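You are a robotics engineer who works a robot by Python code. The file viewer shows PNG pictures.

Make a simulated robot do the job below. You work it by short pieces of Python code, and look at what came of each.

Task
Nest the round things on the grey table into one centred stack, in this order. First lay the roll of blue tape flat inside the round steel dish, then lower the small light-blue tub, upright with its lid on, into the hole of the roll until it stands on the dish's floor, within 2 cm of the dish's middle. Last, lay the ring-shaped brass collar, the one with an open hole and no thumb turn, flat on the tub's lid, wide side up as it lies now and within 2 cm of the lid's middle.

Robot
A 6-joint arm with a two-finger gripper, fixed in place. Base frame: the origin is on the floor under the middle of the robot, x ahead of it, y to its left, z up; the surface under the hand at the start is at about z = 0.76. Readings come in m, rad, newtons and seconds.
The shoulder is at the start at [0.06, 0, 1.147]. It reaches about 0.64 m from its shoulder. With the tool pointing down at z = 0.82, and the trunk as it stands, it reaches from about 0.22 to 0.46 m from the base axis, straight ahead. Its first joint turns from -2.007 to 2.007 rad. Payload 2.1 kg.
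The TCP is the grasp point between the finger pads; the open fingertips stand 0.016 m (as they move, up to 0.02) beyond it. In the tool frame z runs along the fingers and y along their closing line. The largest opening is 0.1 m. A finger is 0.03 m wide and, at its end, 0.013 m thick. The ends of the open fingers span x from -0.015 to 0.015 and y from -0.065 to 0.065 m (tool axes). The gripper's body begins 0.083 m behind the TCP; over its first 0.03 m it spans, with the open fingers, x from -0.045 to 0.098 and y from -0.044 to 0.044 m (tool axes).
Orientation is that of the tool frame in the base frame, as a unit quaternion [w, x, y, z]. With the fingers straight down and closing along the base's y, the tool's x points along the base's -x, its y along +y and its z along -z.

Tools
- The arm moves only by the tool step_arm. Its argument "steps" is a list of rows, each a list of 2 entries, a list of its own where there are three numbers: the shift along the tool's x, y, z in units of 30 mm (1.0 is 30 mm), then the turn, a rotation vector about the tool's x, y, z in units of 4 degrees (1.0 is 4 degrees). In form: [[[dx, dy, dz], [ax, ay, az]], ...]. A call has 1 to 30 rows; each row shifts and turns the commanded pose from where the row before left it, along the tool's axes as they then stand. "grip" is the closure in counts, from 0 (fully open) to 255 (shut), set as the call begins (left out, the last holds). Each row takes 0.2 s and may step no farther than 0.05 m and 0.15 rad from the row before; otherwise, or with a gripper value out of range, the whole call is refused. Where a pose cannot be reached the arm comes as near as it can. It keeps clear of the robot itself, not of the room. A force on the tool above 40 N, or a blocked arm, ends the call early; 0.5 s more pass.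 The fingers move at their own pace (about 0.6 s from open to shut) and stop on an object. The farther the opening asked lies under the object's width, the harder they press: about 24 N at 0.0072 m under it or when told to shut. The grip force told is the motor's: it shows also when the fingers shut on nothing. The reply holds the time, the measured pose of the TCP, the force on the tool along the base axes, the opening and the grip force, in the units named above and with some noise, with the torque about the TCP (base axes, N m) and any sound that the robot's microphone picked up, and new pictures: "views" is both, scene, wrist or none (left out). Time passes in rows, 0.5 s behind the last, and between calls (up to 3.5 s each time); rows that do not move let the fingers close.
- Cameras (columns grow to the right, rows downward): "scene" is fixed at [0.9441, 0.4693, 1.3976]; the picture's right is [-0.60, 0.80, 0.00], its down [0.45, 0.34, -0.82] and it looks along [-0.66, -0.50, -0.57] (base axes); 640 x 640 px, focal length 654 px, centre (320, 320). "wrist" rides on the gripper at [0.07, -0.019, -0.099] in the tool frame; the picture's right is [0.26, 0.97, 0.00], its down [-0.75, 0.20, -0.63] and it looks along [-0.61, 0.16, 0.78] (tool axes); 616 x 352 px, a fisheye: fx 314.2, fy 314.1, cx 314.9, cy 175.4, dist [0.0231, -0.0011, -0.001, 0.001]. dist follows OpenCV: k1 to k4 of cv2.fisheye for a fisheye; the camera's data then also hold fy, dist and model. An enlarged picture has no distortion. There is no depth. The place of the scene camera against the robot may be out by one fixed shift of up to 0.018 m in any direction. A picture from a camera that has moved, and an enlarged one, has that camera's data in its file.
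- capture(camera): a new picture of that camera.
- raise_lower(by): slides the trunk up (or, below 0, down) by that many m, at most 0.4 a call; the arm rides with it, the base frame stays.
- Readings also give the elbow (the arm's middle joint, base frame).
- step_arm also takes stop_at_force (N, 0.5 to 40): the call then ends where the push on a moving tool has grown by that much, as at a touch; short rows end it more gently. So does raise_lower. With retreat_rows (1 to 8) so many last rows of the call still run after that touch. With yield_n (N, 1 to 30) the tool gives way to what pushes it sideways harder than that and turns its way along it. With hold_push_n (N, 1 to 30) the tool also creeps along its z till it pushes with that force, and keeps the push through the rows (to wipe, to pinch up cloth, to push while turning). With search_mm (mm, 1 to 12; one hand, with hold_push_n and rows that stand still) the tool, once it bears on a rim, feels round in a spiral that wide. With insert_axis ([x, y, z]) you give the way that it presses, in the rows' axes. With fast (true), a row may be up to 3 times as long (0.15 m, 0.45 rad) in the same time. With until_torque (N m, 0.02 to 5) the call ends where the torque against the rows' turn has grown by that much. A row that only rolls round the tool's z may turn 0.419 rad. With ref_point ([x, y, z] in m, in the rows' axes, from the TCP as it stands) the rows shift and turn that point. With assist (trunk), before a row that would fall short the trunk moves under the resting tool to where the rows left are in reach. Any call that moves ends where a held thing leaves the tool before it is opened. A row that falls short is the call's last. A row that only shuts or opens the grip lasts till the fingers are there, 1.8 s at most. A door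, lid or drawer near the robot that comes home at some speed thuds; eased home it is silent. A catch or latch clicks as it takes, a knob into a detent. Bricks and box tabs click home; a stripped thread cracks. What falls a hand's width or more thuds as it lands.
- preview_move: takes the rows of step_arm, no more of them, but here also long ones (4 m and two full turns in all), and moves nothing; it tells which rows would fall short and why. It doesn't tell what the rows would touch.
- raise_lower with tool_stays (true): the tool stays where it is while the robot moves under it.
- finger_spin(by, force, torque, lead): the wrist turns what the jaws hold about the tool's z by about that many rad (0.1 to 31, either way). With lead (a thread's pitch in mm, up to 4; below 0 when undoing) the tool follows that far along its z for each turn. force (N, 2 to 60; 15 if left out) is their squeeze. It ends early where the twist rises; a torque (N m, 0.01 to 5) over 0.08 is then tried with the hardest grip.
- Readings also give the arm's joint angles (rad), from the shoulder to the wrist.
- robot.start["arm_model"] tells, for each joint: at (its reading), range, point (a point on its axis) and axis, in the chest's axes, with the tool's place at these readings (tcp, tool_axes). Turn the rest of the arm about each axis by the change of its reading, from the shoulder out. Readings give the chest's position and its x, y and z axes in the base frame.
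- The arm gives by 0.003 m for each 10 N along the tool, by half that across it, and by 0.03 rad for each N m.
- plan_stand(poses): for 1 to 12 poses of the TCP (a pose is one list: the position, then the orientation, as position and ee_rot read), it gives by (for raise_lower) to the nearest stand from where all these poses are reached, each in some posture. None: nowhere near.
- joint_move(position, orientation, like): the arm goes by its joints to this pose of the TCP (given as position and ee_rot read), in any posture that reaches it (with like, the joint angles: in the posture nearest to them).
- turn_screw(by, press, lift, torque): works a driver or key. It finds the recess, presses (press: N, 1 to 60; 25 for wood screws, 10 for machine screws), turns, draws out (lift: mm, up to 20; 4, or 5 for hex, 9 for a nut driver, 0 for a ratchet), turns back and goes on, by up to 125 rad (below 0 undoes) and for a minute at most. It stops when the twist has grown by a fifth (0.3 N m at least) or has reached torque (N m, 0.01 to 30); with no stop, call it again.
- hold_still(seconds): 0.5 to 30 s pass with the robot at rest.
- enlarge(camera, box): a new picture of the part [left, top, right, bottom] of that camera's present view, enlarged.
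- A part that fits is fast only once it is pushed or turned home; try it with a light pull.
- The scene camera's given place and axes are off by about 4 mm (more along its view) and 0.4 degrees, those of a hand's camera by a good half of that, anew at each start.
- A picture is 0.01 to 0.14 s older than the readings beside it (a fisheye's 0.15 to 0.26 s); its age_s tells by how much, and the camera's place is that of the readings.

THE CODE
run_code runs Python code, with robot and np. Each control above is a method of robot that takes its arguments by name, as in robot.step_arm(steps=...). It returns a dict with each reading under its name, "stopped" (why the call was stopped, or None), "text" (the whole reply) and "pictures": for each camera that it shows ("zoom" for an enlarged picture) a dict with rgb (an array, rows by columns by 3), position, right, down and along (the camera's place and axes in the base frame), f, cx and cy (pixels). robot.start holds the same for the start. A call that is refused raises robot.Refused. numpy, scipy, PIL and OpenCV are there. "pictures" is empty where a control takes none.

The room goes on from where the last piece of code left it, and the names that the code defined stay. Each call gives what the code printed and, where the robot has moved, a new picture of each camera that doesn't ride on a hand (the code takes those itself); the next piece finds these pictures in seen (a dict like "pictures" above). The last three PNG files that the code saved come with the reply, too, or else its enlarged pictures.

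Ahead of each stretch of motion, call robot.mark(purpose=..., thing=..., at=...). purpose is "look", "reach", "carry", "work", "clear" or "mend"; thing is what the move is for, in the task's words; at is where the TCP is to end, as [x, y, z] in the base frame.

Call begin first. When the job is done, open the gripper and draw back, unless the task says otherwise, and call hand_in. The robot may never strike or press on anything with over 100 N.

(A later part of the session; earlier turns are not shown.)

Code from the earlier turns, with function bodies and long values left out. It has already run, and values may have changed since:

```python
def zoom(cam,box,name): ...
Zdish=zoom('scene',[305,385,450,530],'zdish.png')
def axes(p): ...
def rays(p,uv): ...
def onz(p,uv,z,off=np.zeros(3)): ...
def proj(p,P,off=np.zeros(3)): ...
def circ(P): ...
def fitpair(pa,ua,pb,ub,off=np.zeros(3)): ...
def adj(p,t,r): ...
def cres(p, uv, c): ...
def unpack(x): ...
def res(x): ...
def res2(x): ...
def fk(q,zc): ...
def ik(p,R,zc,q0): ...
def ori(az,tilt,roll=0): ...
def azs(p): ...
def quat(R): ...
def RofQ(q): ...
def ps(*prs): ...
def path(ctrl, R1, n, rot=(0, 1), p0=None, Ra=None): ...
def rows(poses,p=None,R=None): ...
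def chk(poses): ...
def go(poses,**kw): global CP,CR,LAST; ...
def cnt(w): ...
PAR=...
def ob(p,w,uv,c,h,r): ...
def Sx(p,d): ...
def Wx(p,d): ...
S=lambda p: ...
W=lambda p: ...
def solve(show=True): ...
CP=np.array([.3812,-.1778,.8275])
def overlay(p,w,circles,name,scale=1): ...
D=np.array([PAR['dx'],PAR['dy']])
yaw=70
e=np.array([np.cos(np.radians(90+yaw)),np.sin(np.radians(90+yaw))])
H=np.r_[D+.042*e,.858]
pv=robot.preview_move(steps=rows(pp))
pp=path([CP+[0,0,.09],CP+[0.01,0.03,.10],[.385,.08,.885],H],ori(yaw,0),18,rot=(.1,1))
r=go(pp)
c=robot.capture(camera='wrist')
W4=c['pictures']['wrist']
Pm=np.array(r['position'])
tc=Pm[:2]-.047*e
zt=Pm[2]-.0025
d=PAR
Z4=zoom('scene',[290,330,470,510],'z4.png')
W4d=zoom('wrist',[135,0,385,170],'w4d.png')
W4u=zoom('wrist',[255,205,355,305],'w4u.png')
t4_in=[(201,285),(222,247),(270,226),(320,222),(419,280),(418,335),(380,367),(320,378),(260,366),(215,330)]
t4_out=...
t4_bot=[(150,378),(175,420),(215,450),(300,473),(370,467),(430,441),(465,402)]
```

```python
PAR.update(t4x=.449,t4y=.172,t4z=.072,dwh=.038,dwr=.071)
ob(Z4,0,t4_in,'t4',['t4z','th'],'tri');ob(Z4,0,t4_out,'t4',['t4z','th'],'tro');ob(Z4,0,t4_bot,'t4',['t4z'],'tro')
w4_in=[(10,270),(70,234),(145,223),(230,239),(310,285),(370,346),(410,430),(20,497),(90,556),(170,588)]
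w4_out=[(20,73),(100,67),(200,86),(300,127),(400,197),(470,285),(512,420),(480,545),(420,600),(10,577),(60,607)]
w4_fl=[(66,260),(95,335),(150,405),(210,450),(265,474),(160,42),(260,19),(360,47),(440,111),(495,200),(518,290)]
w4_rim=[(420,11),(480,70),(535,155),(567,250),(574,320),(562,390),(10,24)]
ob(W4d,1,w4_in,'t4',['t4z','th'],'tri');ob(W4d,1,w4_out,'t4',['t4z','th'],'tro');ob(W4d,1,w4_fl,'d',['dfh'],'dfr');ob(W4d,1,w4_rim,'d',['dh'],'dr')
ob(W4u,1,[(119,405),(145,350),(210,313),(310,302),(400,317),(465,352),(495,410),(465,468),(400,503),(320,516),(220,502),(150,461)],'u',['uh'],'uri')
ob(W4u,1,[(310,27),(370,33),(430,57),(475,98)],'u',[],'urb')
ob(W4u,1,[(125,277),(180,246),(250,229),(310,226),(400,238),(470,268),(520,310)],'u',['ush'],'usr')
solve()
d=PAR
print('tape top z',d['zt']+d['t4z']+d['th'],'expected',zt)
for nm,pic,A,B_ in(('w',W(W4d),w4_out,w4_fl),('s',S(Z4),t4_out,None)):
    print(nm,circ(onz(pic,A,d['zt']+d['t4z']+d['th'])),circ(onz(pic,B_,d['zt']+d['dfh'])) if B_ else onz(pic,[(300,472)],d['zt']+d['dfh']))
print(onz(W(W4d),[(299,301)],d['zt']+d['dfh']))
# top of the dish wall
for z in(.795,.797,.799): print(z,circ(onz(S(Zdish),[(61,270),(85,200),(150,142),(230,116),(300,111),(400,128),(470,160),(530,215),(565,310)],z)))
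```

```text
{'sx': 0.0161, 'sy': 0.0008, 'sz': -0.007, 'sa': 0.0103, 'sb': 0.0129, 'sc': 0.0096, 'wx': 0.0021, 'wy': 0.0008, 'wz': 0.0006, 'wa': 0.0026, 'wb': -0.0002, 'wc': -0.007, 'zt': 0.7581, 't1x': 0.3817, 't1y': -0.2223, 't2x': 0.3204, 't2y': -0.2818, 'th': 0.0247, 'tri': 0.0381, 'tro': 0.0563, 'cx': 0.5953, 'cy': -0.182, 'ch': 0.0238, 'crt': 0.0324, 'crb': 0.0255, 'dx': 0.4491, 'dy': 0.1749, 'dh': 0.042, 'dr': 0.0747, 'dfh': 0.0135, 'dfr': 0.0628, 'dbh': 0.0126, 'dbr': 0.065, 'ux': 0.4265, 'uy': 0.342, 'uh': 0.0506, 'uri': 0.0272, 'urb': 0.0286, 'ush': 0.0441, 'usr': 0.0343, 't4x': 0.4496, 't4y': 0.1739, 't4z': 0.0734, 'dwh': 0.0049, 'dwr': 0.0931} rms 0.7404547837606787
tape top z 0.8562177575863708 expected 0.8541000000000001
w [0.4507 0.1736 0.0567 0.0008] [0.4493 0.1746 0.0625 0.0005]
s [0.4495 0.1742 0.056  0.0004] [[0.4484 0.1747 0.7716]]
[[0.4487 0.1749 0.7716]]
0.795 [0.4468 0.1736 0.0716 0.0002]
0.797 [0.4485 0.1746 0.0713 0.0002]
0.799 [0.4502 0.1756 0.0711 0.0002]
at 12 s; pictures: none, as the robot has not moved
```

```python
for k in('dwh','dwr'): PAR.pop(k)
Pm=np.array(LAST['position']); tgt=Pm[:2]+[.0039,-.0011]; print(tgt)
off=CP-Pm
r=go(path([np.r_[tgt+off[:2],.845],np.r_[tgt+off[:2],.810]],ori(yaw,0),6),stop_at_force=5)
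W5d=zoom('wrist',[135,0,420,190],'w5d.png')
Z5=zoom('scene',[305,375,450,520],'z5.png')
```

```text
[0.4103 0.1864]
time_s: 14.5
position: [0.4122, 0.1883, 0.8104]
ee_rot: [-0.002, -0.572, 0.82, 0.0]
ft_force: [-0.4, 0.2, -0.5]
moment: [0.05, 0.01, 0.01]
grip_width: 0.0186
gripper_force: 23.5
joint angles: [-0.492, 1.0, 0.0, 0.92, 0.0, 1.225, -0.726]
elbow: [0.2385, 0.0937, 1.0727]
joints allow a turn about the tool's z of: [3.665, -2.269]
trunk travel left (down, up): [-0.612, 0.378]
chest position: [0.0009, -0.0001, 0.9774]
chest axes: [[1.0, 0.0, -0.0002], [0.0, 1.0, -0.0003], [0.0002, 0.0003, 1.0]]
err [-0.      0.002   0.0004] [-0.1315  0.1878 -0.2038]
at 14 s; pictures: scene, w5d.png, z5.png
```

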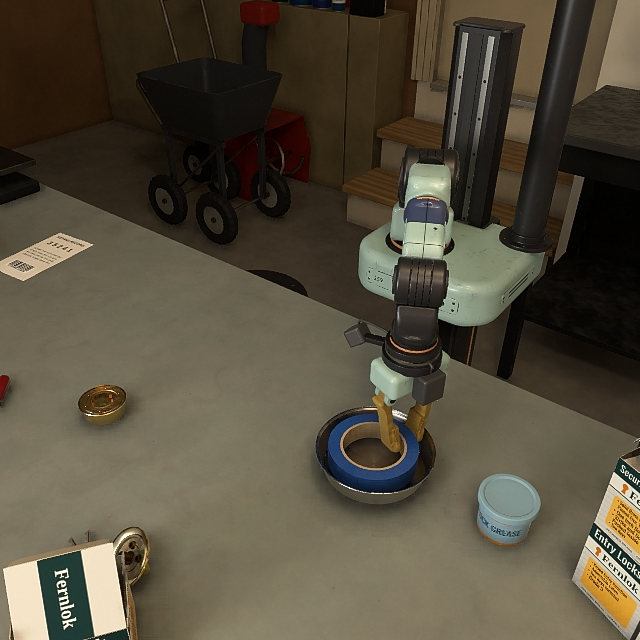

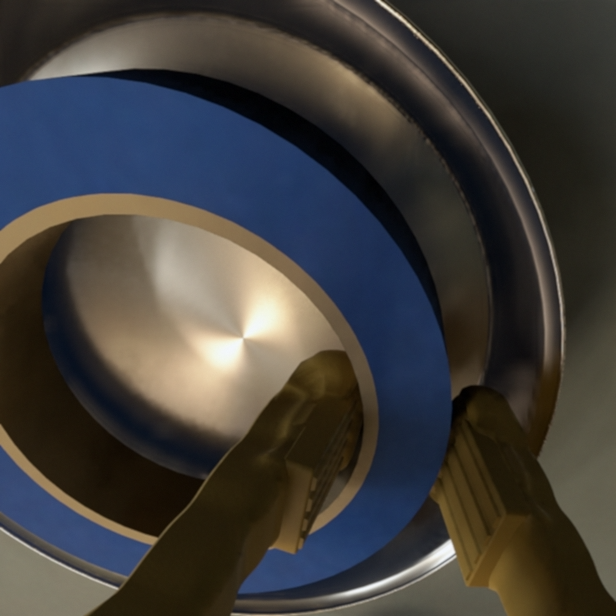

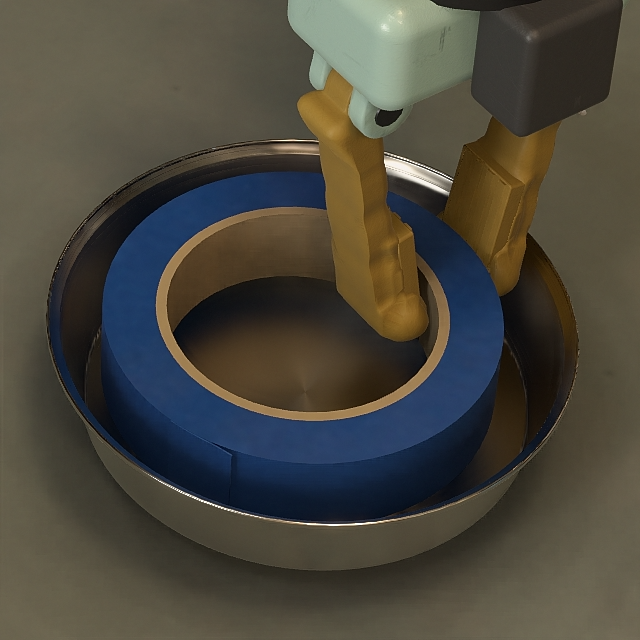

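```python
t5_in=[(168,305),(185,259),(230,226),(290,215),(440,325),(420,372),(370,402),(310,411),(240,397),(190,359)]
t5_out=[(103,305),(125,242),(190,191),(280,172),(440,222),(485,270),(504,330),(480,400),(410,451),(320,464),(220,443),(140,391)]
for z in(.808,.810): print(circ(onz(S(Z5),t5_in,z)),circ(onz(S(Z5),t5_out,z)))
print(onz(S(Z5),[(305,390)],.7716), onz(W(W5d),[(243,338)],.7716))
w5_out=[(10,85),(90,76),(180,88),(270,128),(350,193),(415,285),(450,400),(430,495),(370,560),(290,589),(100,573),(20,522)]
w5_fl=[(40,65),(110,25),(200,14),(300,40),(390,98),(455,180),(490,290)]
w5_rim=[(400,14),(470,85),(530,190),(560,280),(565,350),(555,420)]
for z in(.808,.810): print(circ(onz(W(W5d),w5_out,z)))
print(circ(onz(W(W5d),w5_fl,.7716)),circ(onz(W(W5d),w5_rim+[(440,556),(370,596),(280,614),(100,586),(20,541)],.800)))
```

```text
[0.4544 0.1752 0.0381 0.0002] [0.4548 0.1752 0.0561 0.0005]
[0.4561 0.1762 0.0379 0.0002] [0.4565 0.1762 0.056  0.0005]
[[0.4495 0.175  0.7716]] [[0.4498 0.1725 0.7716]]
[0.4552 0.1733 0.0566 0.0008]
[0.4542 0.1721 0.0554 0.0008]
[0.4495 0.1723 0.0633 0.0001] [0.4514 0.172  0.076  0.0011]
at 14 s; pictures: none, as the robot has not moved
```

```python
r=go(path([CP+[-.0005,-.0018,-.006],CP+[-.0005,-.0018,-.0125]],ori(yaw,0),5)+[(CP+[-.0005,-.0018,-.0125],ori(yaw,0))]*0,stop_at_force=3)
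W6d=zoom('wrist',[135,0,420,190],'w6d.png')
Z6=zoom('scene',[305,375,450,520],'z6.png')
```

```text
time_s: 16.0
position: [0.4114, 0.1874, 0.8019]
ee_rot: [-0.002, -0.573, 0.819, 0.0]
ft_force: [-0.1, -1.1, -1.9]
moment: [0.03, 0.06, 0.06]
grip_width: 0.0186
gripper_force: 23.3
joint angles: [-0.487, 1.004, 0.0, 0.953, 0.0, 1.189, -0.733]
elbow: [0.2358, 0.0951, 1.0686]
joints allow a turn about the tool's z of: [3.665, -2.269]
trunk travel left (down, up): [-0.612, 0.378]
chest position: [0.0009, -0.0002, 0.9774]
chest axes: [[1.0, 0.0, -0.0003], [0.0, 1.0, -0.0002], [0.0003, 0.0002, 1.0]]
stopped in row 5: the force on the tool changed by as much as was asked; the commanded pose now lies on the row's line, as far along as the tool got
err [-0.0003  0.0029  0.0044] [-0.1315  0.1878 -0.0441]
at 16 s; pictures: scene, w6d.png, z6.png
```

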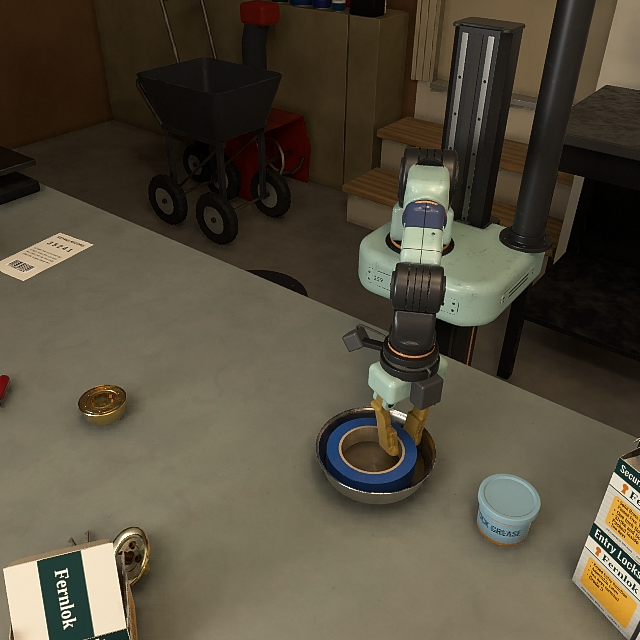

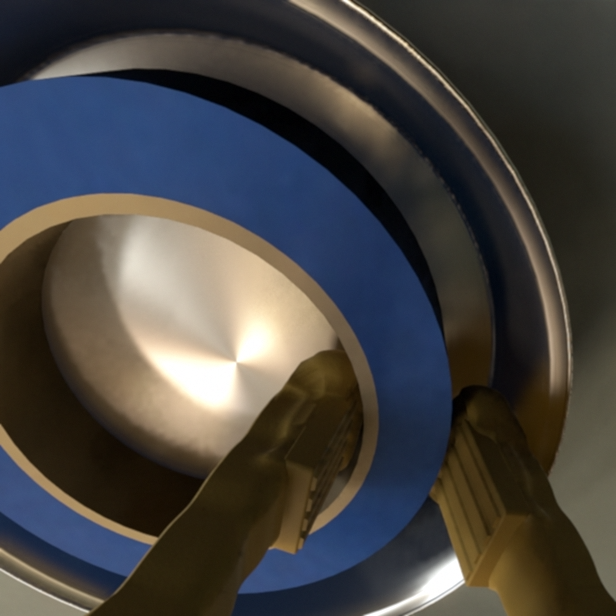

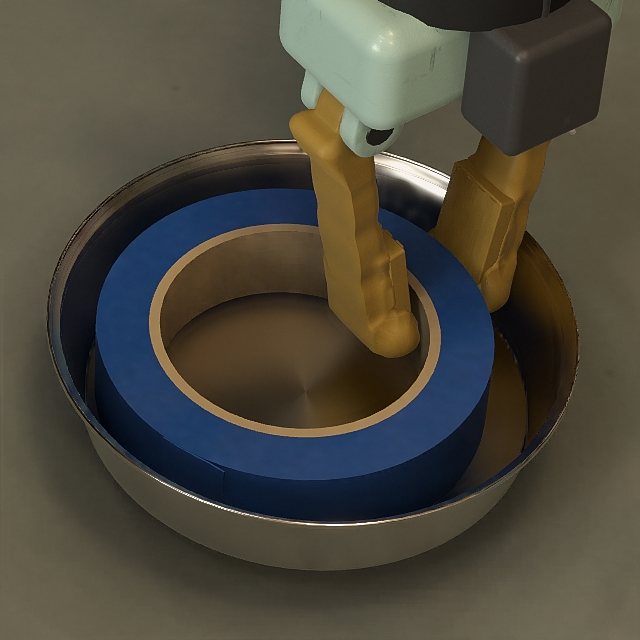

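```python
CR=ori(yaw,0)
t=CP+[0,0,-.0035]
r=go(path([t],CR,2)+[(t,CR)]*2,stop_at_force=8)
W6d=zoom('wrist',[135,0,420,190],'w6d.png')
Z6=zoom('scene',[305,375,450,520],'z6.png')
```

```text
time_s: 17.0
position: [0.4106, 0.1854, 0.7985]
ee_rot: [0.001, -0.573, 0.82, -0.002]
ft_force: [1.7, 0.7, 6.1]
mean force: [2.04, 1.76, 6.39]
moment: [0.02, 0.03, 0.08]
grip_width: 0.0186
gripper_force: 23.1
joint angles: [-0.489, 0.995, 0.0, 0.979, -0.003, 1.166, -0.731]
elbow: [0.2357, 0.0922, 1.0712]
joints allow a turn about the tool's z of: [3.665, -2.269]
trunk travel left (down, up): [-0.612, 0.378]
chest position: [0.0005, -0.0003, 0.9774]
chest axes: [[1.0, 0.0001, 0.0003], [-0.0001, 1.0, -0.0001], [-0.0003, 0.0001, 1.0]]
err [-0.0008 -0.002   0.0001] [-0.122  -0.2252 -0.1098]
at 17 s; pictures: scene, w6d.png, z6.png
```

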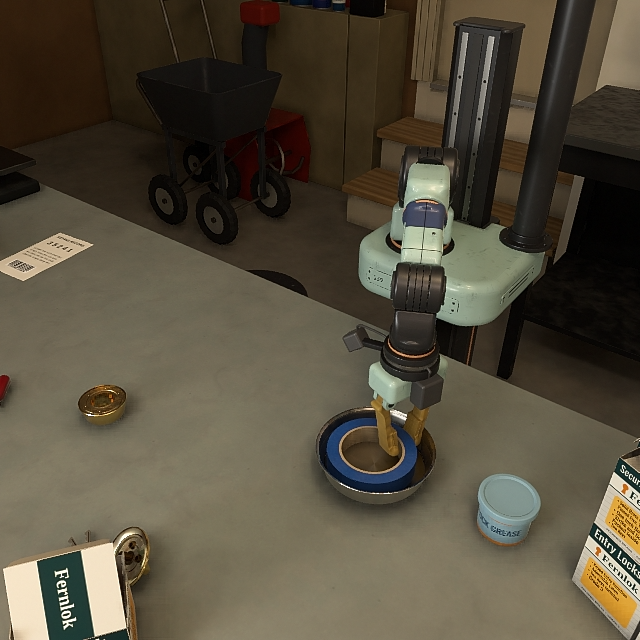

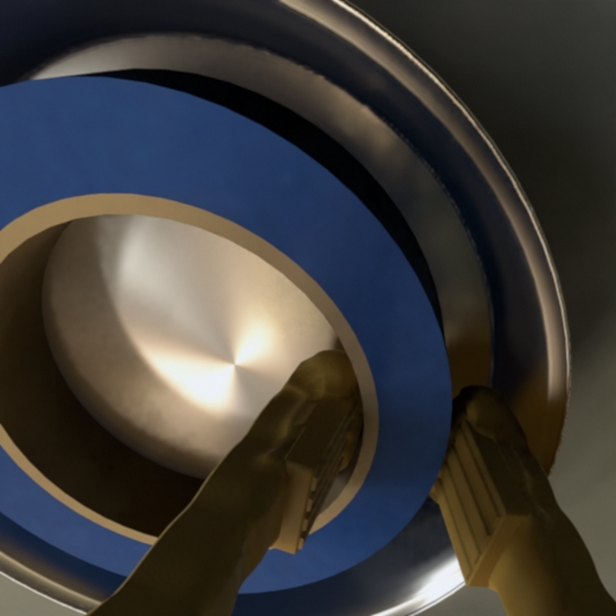

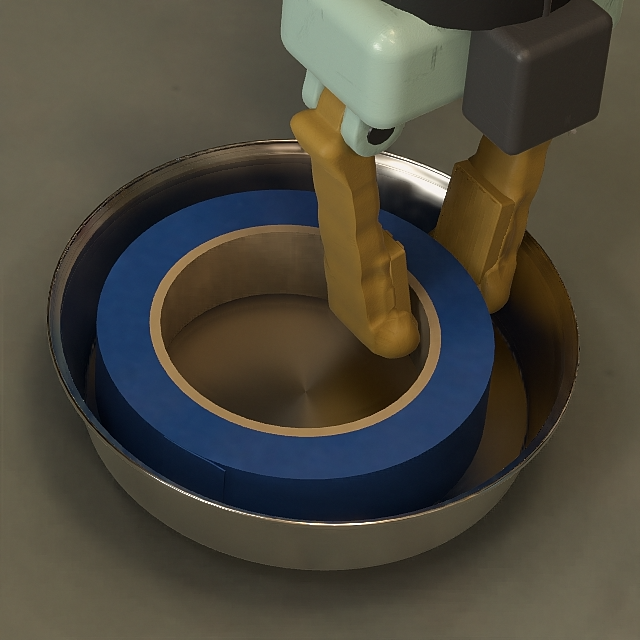

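```python
robot.mark(purpose='clear',thing='roll of blue tape',at=[.410,.186,.835])
CP=np.array([.4110,.1855,.7985])
t=np.array([.4100,.1860,.836])
r=go([(CP,CR)]*3+path([t],CR,4),grip=194)
W7d=zoom('wrist',[135,0,420,190],'w7d.png')
Z7=zoom('scene',[305,375,450,520],'z7.png')
```

```text
time_s: 19.6
position: [0.4102, 0.1865, 0.8349]
ee_rot: [0.0, -0.574, 0.819, 0.0]
ft_force: [0.5, 1.1, 0.2]
moment: [0.03, 0.0, 0.03]
grip_width: 0.0235
gripper_force: 0.0
joint angles: [-0.489, 0.937, 0.0, 0.916, 0.0, 1.286, -0.733]
elbow: [0.2309, 0.0897, 1.0812]
joints allow a turn about the tool's z of: [3.665, -2.269]
trunk travel left (down, up): [-0.612, 0.378]
chest position: [0.0008, -0.0002, 0.9774]
chest axes: [[1.0, -0.0001, -0.0001], [0.0001, 1.0, -0.0002], [0.0001, 0.0002, 1.0]]
err [ 0.0002  0.0005 -0.0011] [0.     0.     0.0497]
at 20 s; pictures: scene, w7d.png, z7.png
```

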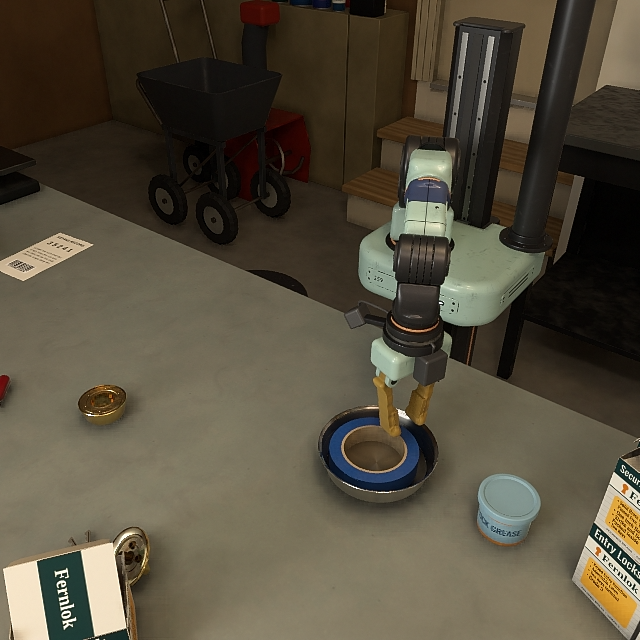

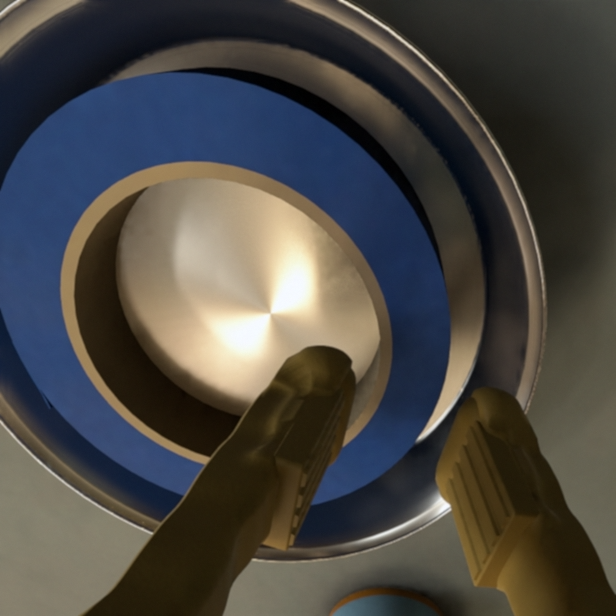

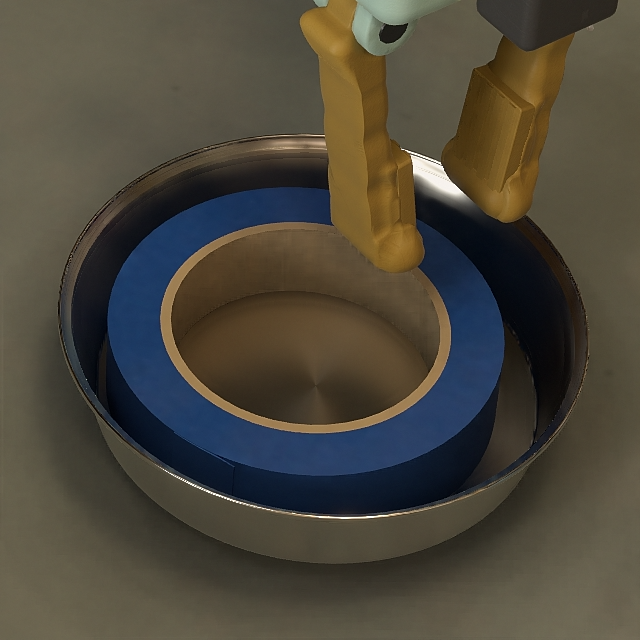

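```python
PAR.update(ex=.446,ey=.176,t7x=.451,t7y=.174)
ob(Z7,0,[(59,310),(85,232),(150,175),(230,143),(300,135),(545,232),(588,345),(560,425),(480,490),(400,513),(330,518),(230,503),(140,459),(80,390)],'e',['dh'],'dr')
ob(Z7,0,[(173,318),(190,275),(235,243),(300,230),(440,335),(425,380),(380,412),(310,424),(245,411),(195,375)],'t7',['dfh','th'],'tri')
ob(Z7,0,[(107,315),(130,255),(195,206),(285,187),(470,255),(504,340),(480,411),(410,461),(320,475),(220,453),(145,401)],'t7',['dfh','th'],'tro')
ob(W7d,1,[(75,285),(90,230),(140,189),(205,177),(280,201),(340,252),(378,335),(100,365),(150,423),(200,453)],'t7',['dfh','th'],'tri')
ob(W7d,1,[(30,135),(90,90),(180,72),(270,93),(350,147),(415,225),(451,320),(430,425),(380,478),(150,481),(70,425),(15,345)],'t7',['dfh','th'],'tro')
ob(W7d,1,[(380,19),(460,90),(520,190),(547,310),(530,402),(430,527),(370,551),(290,562),(140,527),(60,481),(10,435)],'e',['dh'],'dr')
solve(); d=PAR
print(onz(S(Z7),[(315,384)],d['zt']+d['dfh']),onz(W(W7d),[(270,313)],d['zt']+d['dfh']))
Ut=np.array([d['ux'],d['uy']]); az=azs(Ut); a=np.array([np.cos(np.radians(az)),np.sin(np.radians(az))])
for tl in(24,26,28,30):
    Ru=ori(az,tl); Gu=np.r_[Ut-.0024*a,.812]; Hu=Gu+np.r_[-.015*a,.035]
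    pp=path([[.41,.24,.865],Hu],Ru,9); p2=path([Gu],Ru,3,p0=Hu,Ra=Ru); p3=path([Gu+np.r_[-.01*a,.06]],Ru,3,p0=Gu,Ra=Ru)
    print(tl,chk(pp),robot.preview_move(steps=rows(pp+p2+p3))['text'])
```

```text
{'sx': 0.0197, 'sy': -0.0026, 'sz': -0.0056, 'sa': 0.0107, 'sb': 0.0122, 'sc': 0.0049, 'wx': 0.0004, 'wy': 0.0004, 'wz': 0.0006, 'wa': 0.0015, 'wb': -0.0008, 'wc': -0.0025, 'zt': 0.7577, 't1x': 0.3816, 't1y': -0.2237, 't2x': 0.3201, 't2y': -0.2828, 'th': 0.0252, 'tri': 0.038, 'tro': 0.0562, 'cx': 0.5956, 'cy': -0.1844, 'ch': 0.0241, 'crt': 0.0324, 'crb': 0.0254, 'dx': 0.4509, 'dy': 0.1737, 'dh': 0.0428, 'dr': 0.0749, 'dfh': 0.0151, 'dfr': 0.062, 'dbh': 0.0133, 'dbr': 0.0653, 'ux': 0.429, 'uy': 0.3413, 'uh': 0.0511, 'uri': 0.0272, 'urb': 0.0284, 'ush': 0.0445, 'usr': 0.0343, 't4x': 0.4513, 't4y': 0.173, 't4z': 0.0734, 'ex': 0.4478, 'ey': 0.175, 't7x': 0.4525, 't7y': 0.1722} rms 0.9583152257563771
[[0.4486 0.1754 0.7728]] [[0.4481 0.1738 0.7728]]
24 (np.float64(0.02116063451256361), np.float64(0.0908766762160975)) every row is in reach
26 (np.float64(0.02116063451256361), np.float64(0.09422622279562187)) every row is in reach
28 (np.float64(0.021160634512563618), np.float64(0.09771478439563172)) every row is in reach
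30 (np.float64(0.021160634512563607), np.float64(0.10132798814962884)) every row is in reach
at 20 s; pictures: scene
```

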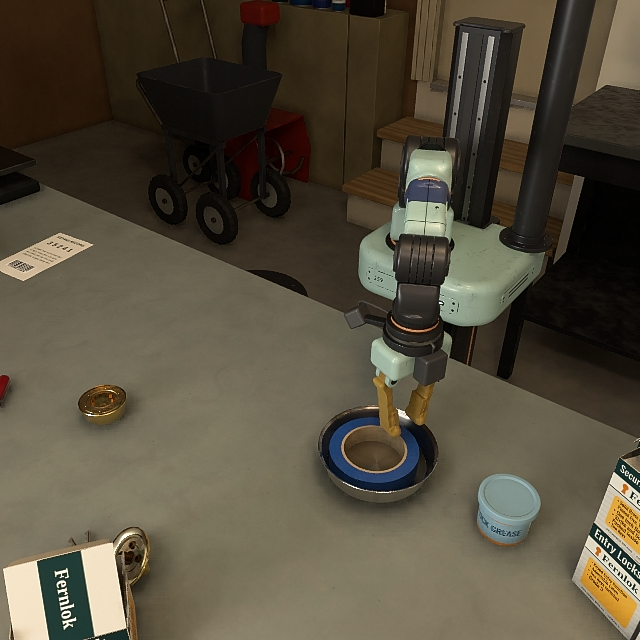

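```python
tl=26; Ru=ori(az,tl); Gu=np.r_[Ut-.0024*a,.812]; Hu=Gu+np.r_[-.015*a,.035]
robot.mark(purpose='reach',thing='small light-blue tub',at=Gu.tolist())
r=go(path([[.41,.24,.865],Hu],Ru,8),grip=10)
W8=robot.capture(camera='wrist')['pictures']['wrist']
overlay(W8,1,[(d['ux'],d['uy'],d['zt']+d['uh'],d['uri']),(d['ux'],d['uy'],d['zt'],d['urb'])],'w8.png',2)
W8z=zoom('wrist',[200,0,440,200],'w8z.png')
Z8=zoom('scene',[430,380,610,560],'z8.png')
```

```text
time_s: 22.0
position: [0.4157, 0.3295, 0.8454]
ee_rot: [0.211, -0.356, 0.907, 0.082]
ft_force: [-0.8, -0.1, -0.3]
moment: [0.02, 0.01, 0.0]
grip_width: 0.0956
gripper_force: 0.1
joint angles: [-0.747, 0.895, 0.0, 1.052, 0.0, 0.737, -0.002]
elbow: [0.1997, 0.1253, 1.0925]
joints allow a turn about the tool's z of: [2.967, -2.967]
trunk travel left (down, up): [-0.612, 0.378]
chest position: [0.0007, -0.0002, 0.9774]
chest axes: [[1.0, 0.0, 0.0], [0.0, 1.0, -0.0002], [0.0, 0.0002, 1.0]]
err [-0.0005  0.     -0.0016] [ 0.0456 -0.1743  0.0728]
at 22 s; pictures: scene, w8.png, w8z.png, z8.png
```

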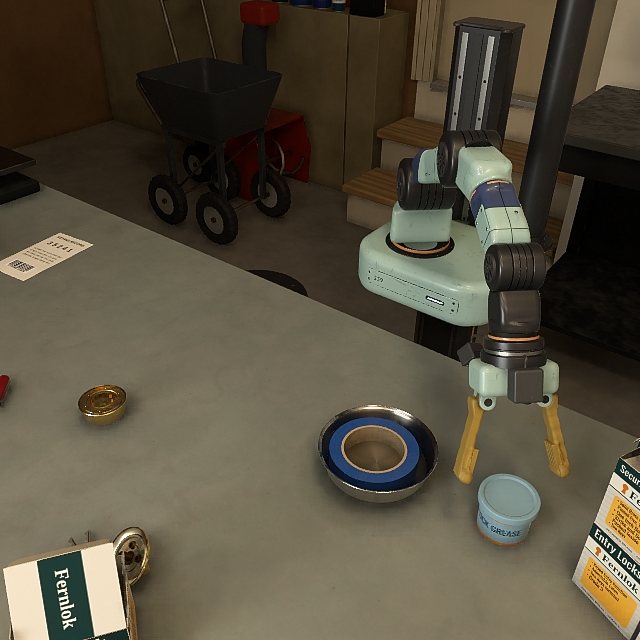

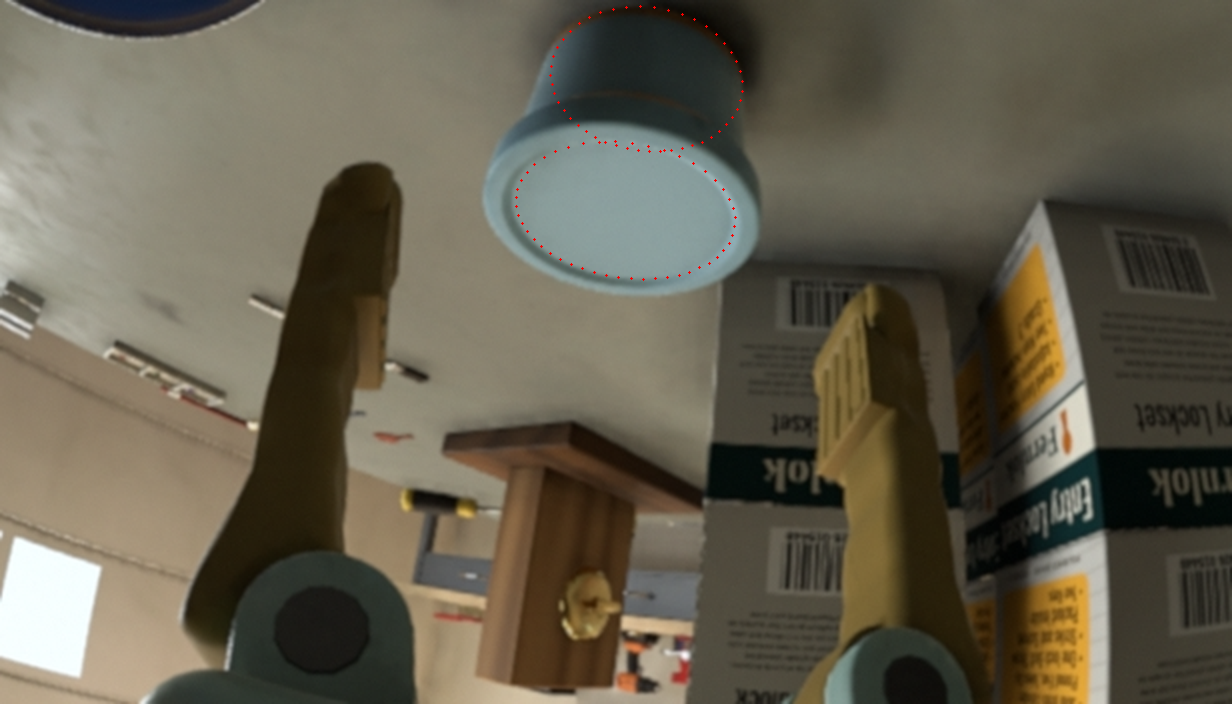

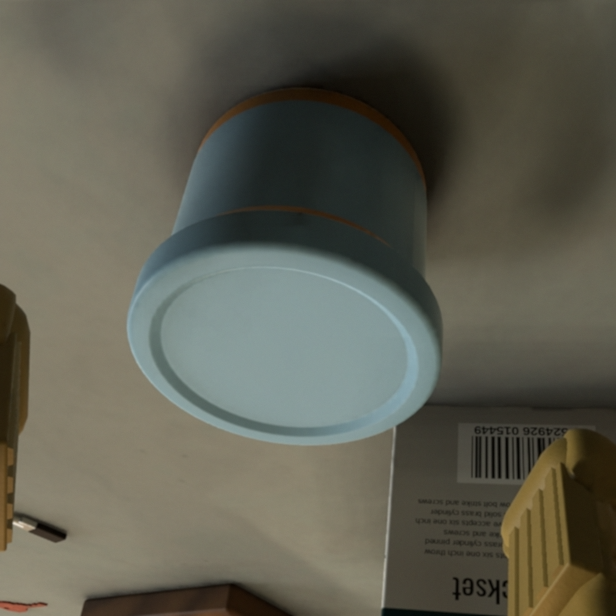

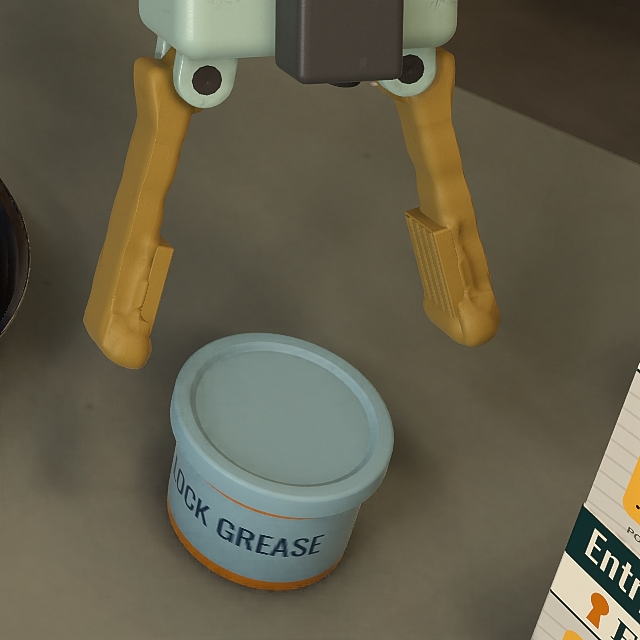

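```python
u8=[(161,333),(178,295),(215,274),(260,267),(330,281),(380,313),(406,360),(390,398),(350,421),(300,427),(230,411),(180,373)]
u8b=[(210,133),(245,100),(300,87),(360,101),(405,138),(423,172)]
print(circ(onz(W(W8z),u8,d['zt']+d['uh'])),circ(onz(W(W8z),u8b,d['zt'])))
Gu=Gu+[0,-.0003,0]
r=go(path([Gu],Ru,4))
r=go([(CP,CR)],grip=cnt(.059))
W9=robot.capture(camera='wrist')['pictures']['wrist']
overlay(W9,1,[(d['ux'],d['uy'],d['zt']+d['uh'],d['uri']),(d['ux'],d['uy'],d['zt'],d['urb'])],'w9.png',2)
Z9=zoom('scene',[430,400,590,560],'z9.png')
Pgu=np.array(r['position']); Rgu=RofQ(r['ee_rot'])
```

```text
[0.4298 0.341  0.0271 0.0004] [0.4297 0.3414 0.029  0.0002]
time_s: 23.1
position: [0.4267, 0.3388, 0.8103]
ee_rot: [0.211, -0.357, 0.906, 0.083]
ft_force: [0.4, -0.1, -0.4]
moment: [0.0, -0.03, 0.01]
grip_width: 0.0956
gripper_force: 0.0
joint angles: [-0.745, 1.058, 0.0, 0.906, 0.002, 0.723, -0.005]
elbow: [0.2109, 0.1406, 1.0579]
joints allow a turn about the tool's z of: [2.967, -2.967]
trunk travel left (down, up): [-0.612, 0.378]
chest position: [0.0008, -0.0001, 0.9774]
chest axes: [[1.0, 0.0, -0.0001], [0.0, 1.0, -0.0003], [0.0001, 0.0003, 1.0]]
err [-0.0005 -0.0006 -0.0017] [ 0.135  -0.167   0.2416]
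time_s: 24.1
position: [0.4266, 0.339, 0.8102]
ee_rot: [0.211, -0.357, 0.906, 0.083]
ft_force: [-0.3, 0.3, 0.1]
mean force: [-0.29, -0.12, 0.1]
moment: [-0.01, -0.01, -0.01]
grip_width: 0.0703
gripper_force: 23.7
joint angles: [-0.747, 1.059, 0.0, 0.904, 0.002, 0.723, -0.003]
elbow: [0.2109, 0.1406, 1.0579]
joints allow a turn about the tool's z of: [2.967, -2.967]
trunk travel left (down, up): [-0.612, 0.378]
chest position: [0.0007, -0.0001, 0.9774]
chest axes: [[1.0, 0.0, 0.0], [0.0, 1.0, -0.0003], [0.0, 0.0003, 1.0]]
err [-0.0006 -0.0004 -0.0018] [ 0.135  -0.167   0.2416]
at 24 s; pictures: scene, w9.png, z9.png
```

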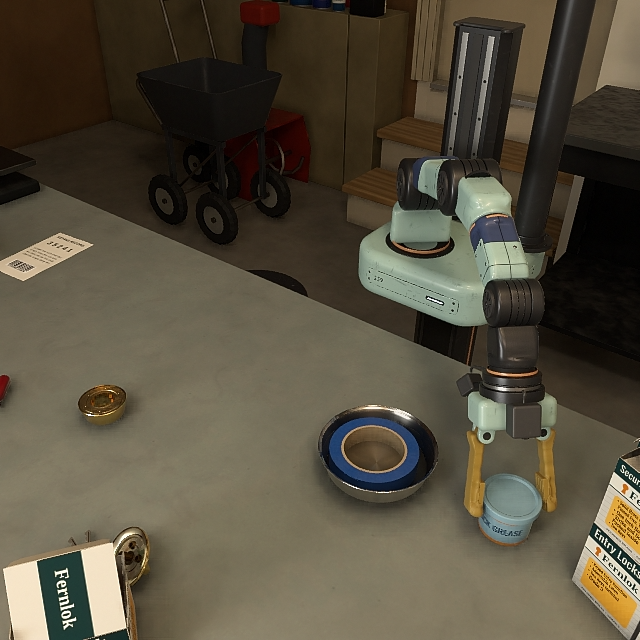

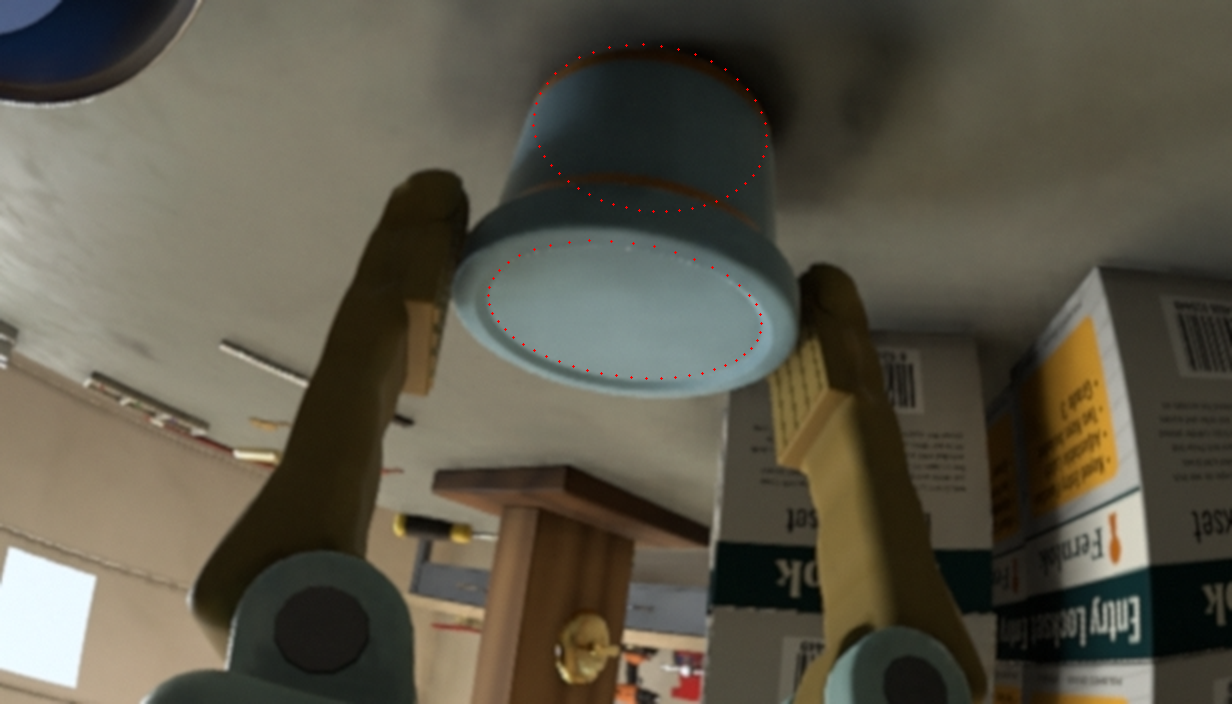

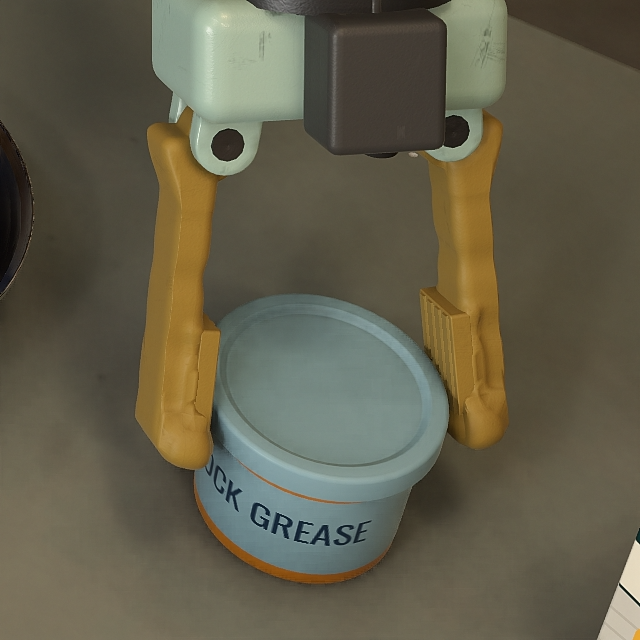

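```python
Ct=np.array([.4508,.1733]); az2=azs(Ct); a2=np.array([np.cos(np.radians(az2)),np.sin(np.radians(az2))]); Ru2=ori(az2,tl)
H2=np.r_[Ct-.0035*a2,.868]
pp=path([CP+[-.002,-.002,.075],CP+[-.01,-.02,.09],[H2[0],H2[1]+.03,.895],H2],Ru2,12,rot=(.2,1))
print(np.array([p for p,R in pp])); pv=robot.preview_move(steps=rows(pp))['text']; print(chk(pp),pv)
if pv.startswith('every'):
    robot.mark(purpose='carry',thing='small light-blue tub',at=[float(H2[0]),float(H2[1]),.826])
    r=go(pp)
    W10=robot.capture(camera='wrist')['pictures']['wrist']; Pm=np.array(r['position']); uc=Pm[:2]+.0035*a2; zb=Pm[2]-(Pgu[2]-d['zt'])
    cs=[(*uc,zb+d['uh'],d['uri']),(*uc,zb,d['urb']),(d['t7x'],d['t7y'],d['zt']+d['dfh']+d['th'],d['tri'])]
    overlay(W10,1,cs,'w10.png',2)
    Z10=zoom('scene',[295,340,465,510],'z10.png'); overlay(Z10,0,cs,'z10.png'); print(uc,zb)
```

```text
[[0.4271 0.3392 0.8176]
 [0.4266 0.3383 0.8306]
 [0.4257 0.3346 0.8509]
 [0.4254 0.3229 0.872 ]
 [0.4272 0.3024 0.8848]
 [0.4305 0.2788 0.8898]
 [0.4346 0.2548 0.8904]
 [0.4388 0.2308 0.8883]
 [0.443  0.2073 0.8837]
 [0.4461 0.1879 0.8774]
 [0.4474 0.1763 0.8714]
 [0.4476 0.1719 0.868 ]]
(np.float64(0.02439664719500963), np.float64(0.04459965103079461)) every row is in reach
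time_s: 26.9
position: [0.4473, 0.171, 0.8673]
ee_rot: [0.221, -0.204, 0.953, 0.047]
ft_force: [0.7, -1.1, -0.5]
moment: [-0.01, -0.02, 0.05]
grip_width: 0.0703
gripper_force: 23.4
joint angles: [-0.417, 0.552, 0.0, 1.585, 0.002, 0.552, -0.007]
elbow: [0.1892, 0.0546, 1.1468]
joints allow a turn about the tool's z of: [2.967, -2.967]
trunk travel left (down, up): [-0.612, 0.378]
chest position: [0.0009, -0.0002, 0.9774]
chest axes: [[1.0, 0.0, -0.0002], [0.0, 1.0, -0.0002], [0.0002, 0.0002, 1.0]]
err [-0.0003 -0.0009 -0.0007] [ 0.0121 -0.1095  0.2423]
[0.4505 0.1724] 0.8148032673298513
at 27 s; pictures: scene, w10.png, z10.png
```

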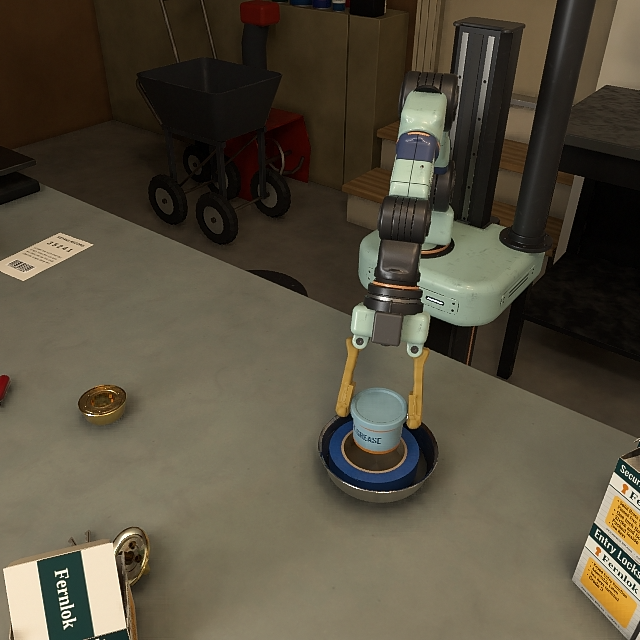

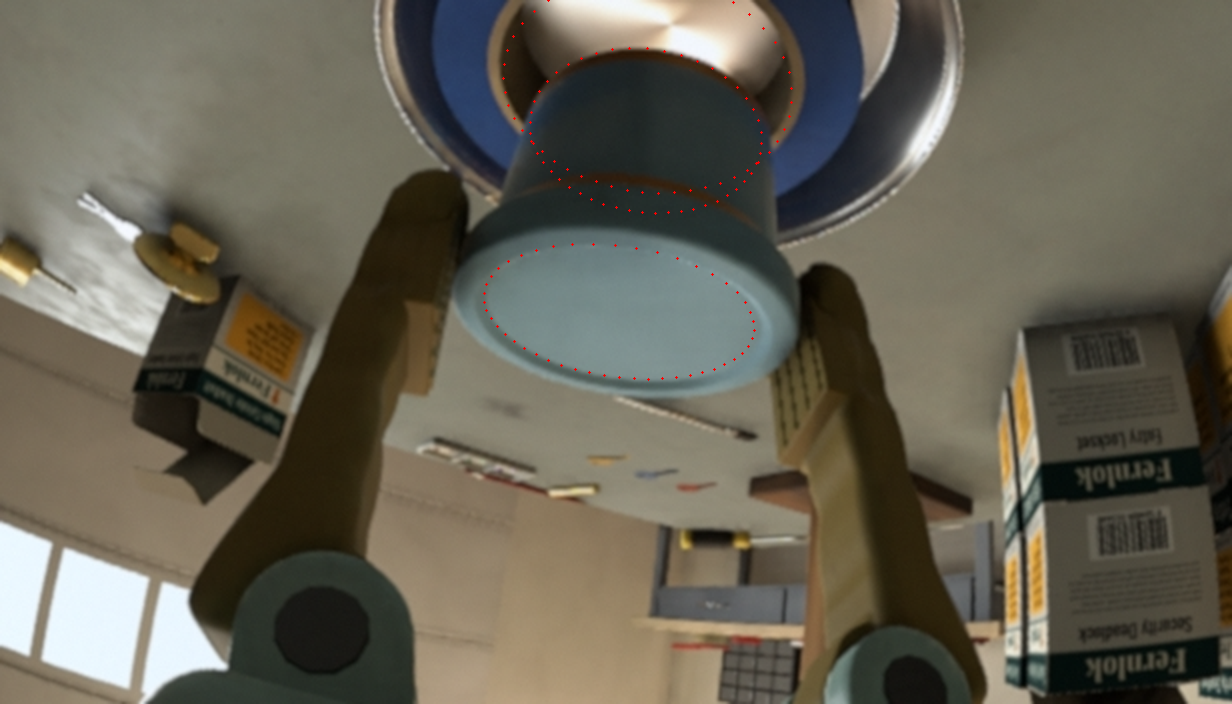

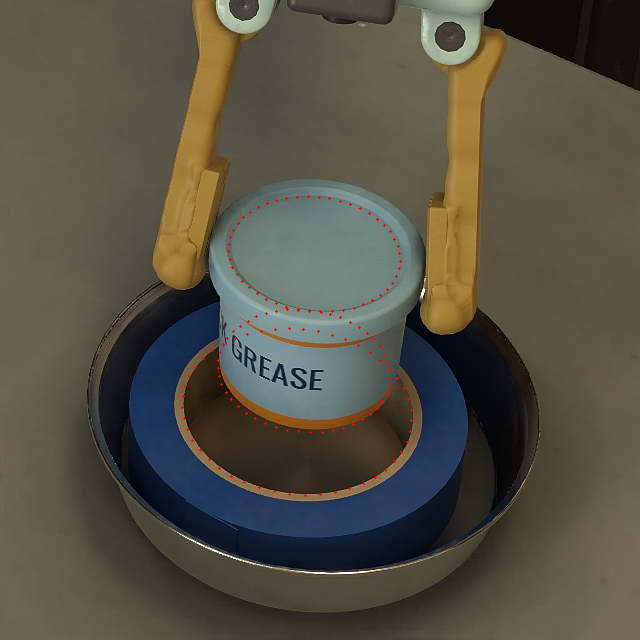

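```python
t=np.r_[CP[:2]+[0,.0003],.8245]
pp=[(np.r_[t[:2],z],CR) for z in(.858,.848,.838,.832,.829,.827,.8255,.8245)]
r=go(pp+[pp[-1]]*2,stop_at_force=4)
W11=robot.capture(camera='wrist')['pictures']['wrist']; Pm=np.array(r['position']); uc=Pm[:2]+.0035*a2; zb=d['zt']+d['dfh']
cs=[(*uc,zb+d['uh'],d['uri']),(d['t7x'],d['t7y'],d['zt']+d['dfh']+d['th'],d['tri'])]
overlay(W11,1,cs,'w11.png',2)
Z11=zoom('scene',[305,370,450,515],'z11.png')
```

```text
time_s: 29.8
position: [0.4481, 0.1712, 0.8248]
ee_rot: [0.221, -0.204, 0.953, 0.047]
ft_force: [0.6, -0.8, 3.4]
mean force: [0.28, -0.19, 2.23]
moment: [0.0, 0.03, 0.01]
grip_width: 0.0703
gripper_force: 24.3
joint angles: [-0.417, 0.651, 0.0, 1.642, 0.0, 0.393, -0.005]
elbow: [0.202, 0.0644, 1.1335]
joints allow a turn about the tool's z of: [2.967, -2.967]
trunk travel left (down, up): [-0.612, 0.378]
chest position: [0.0005, -0.0005, 0.9775]
chest axes: [[1.0, 0.0, 0.0003], [0.0, 1.0, 0.0001], [-0.0003, -0.0001, 1.0]]
err [ 0.0005 -0.001   0.0003] [ 0.0121 -0.1095  0.2423]
at 30 s; pictures: scene, w11.png, z11.png
```

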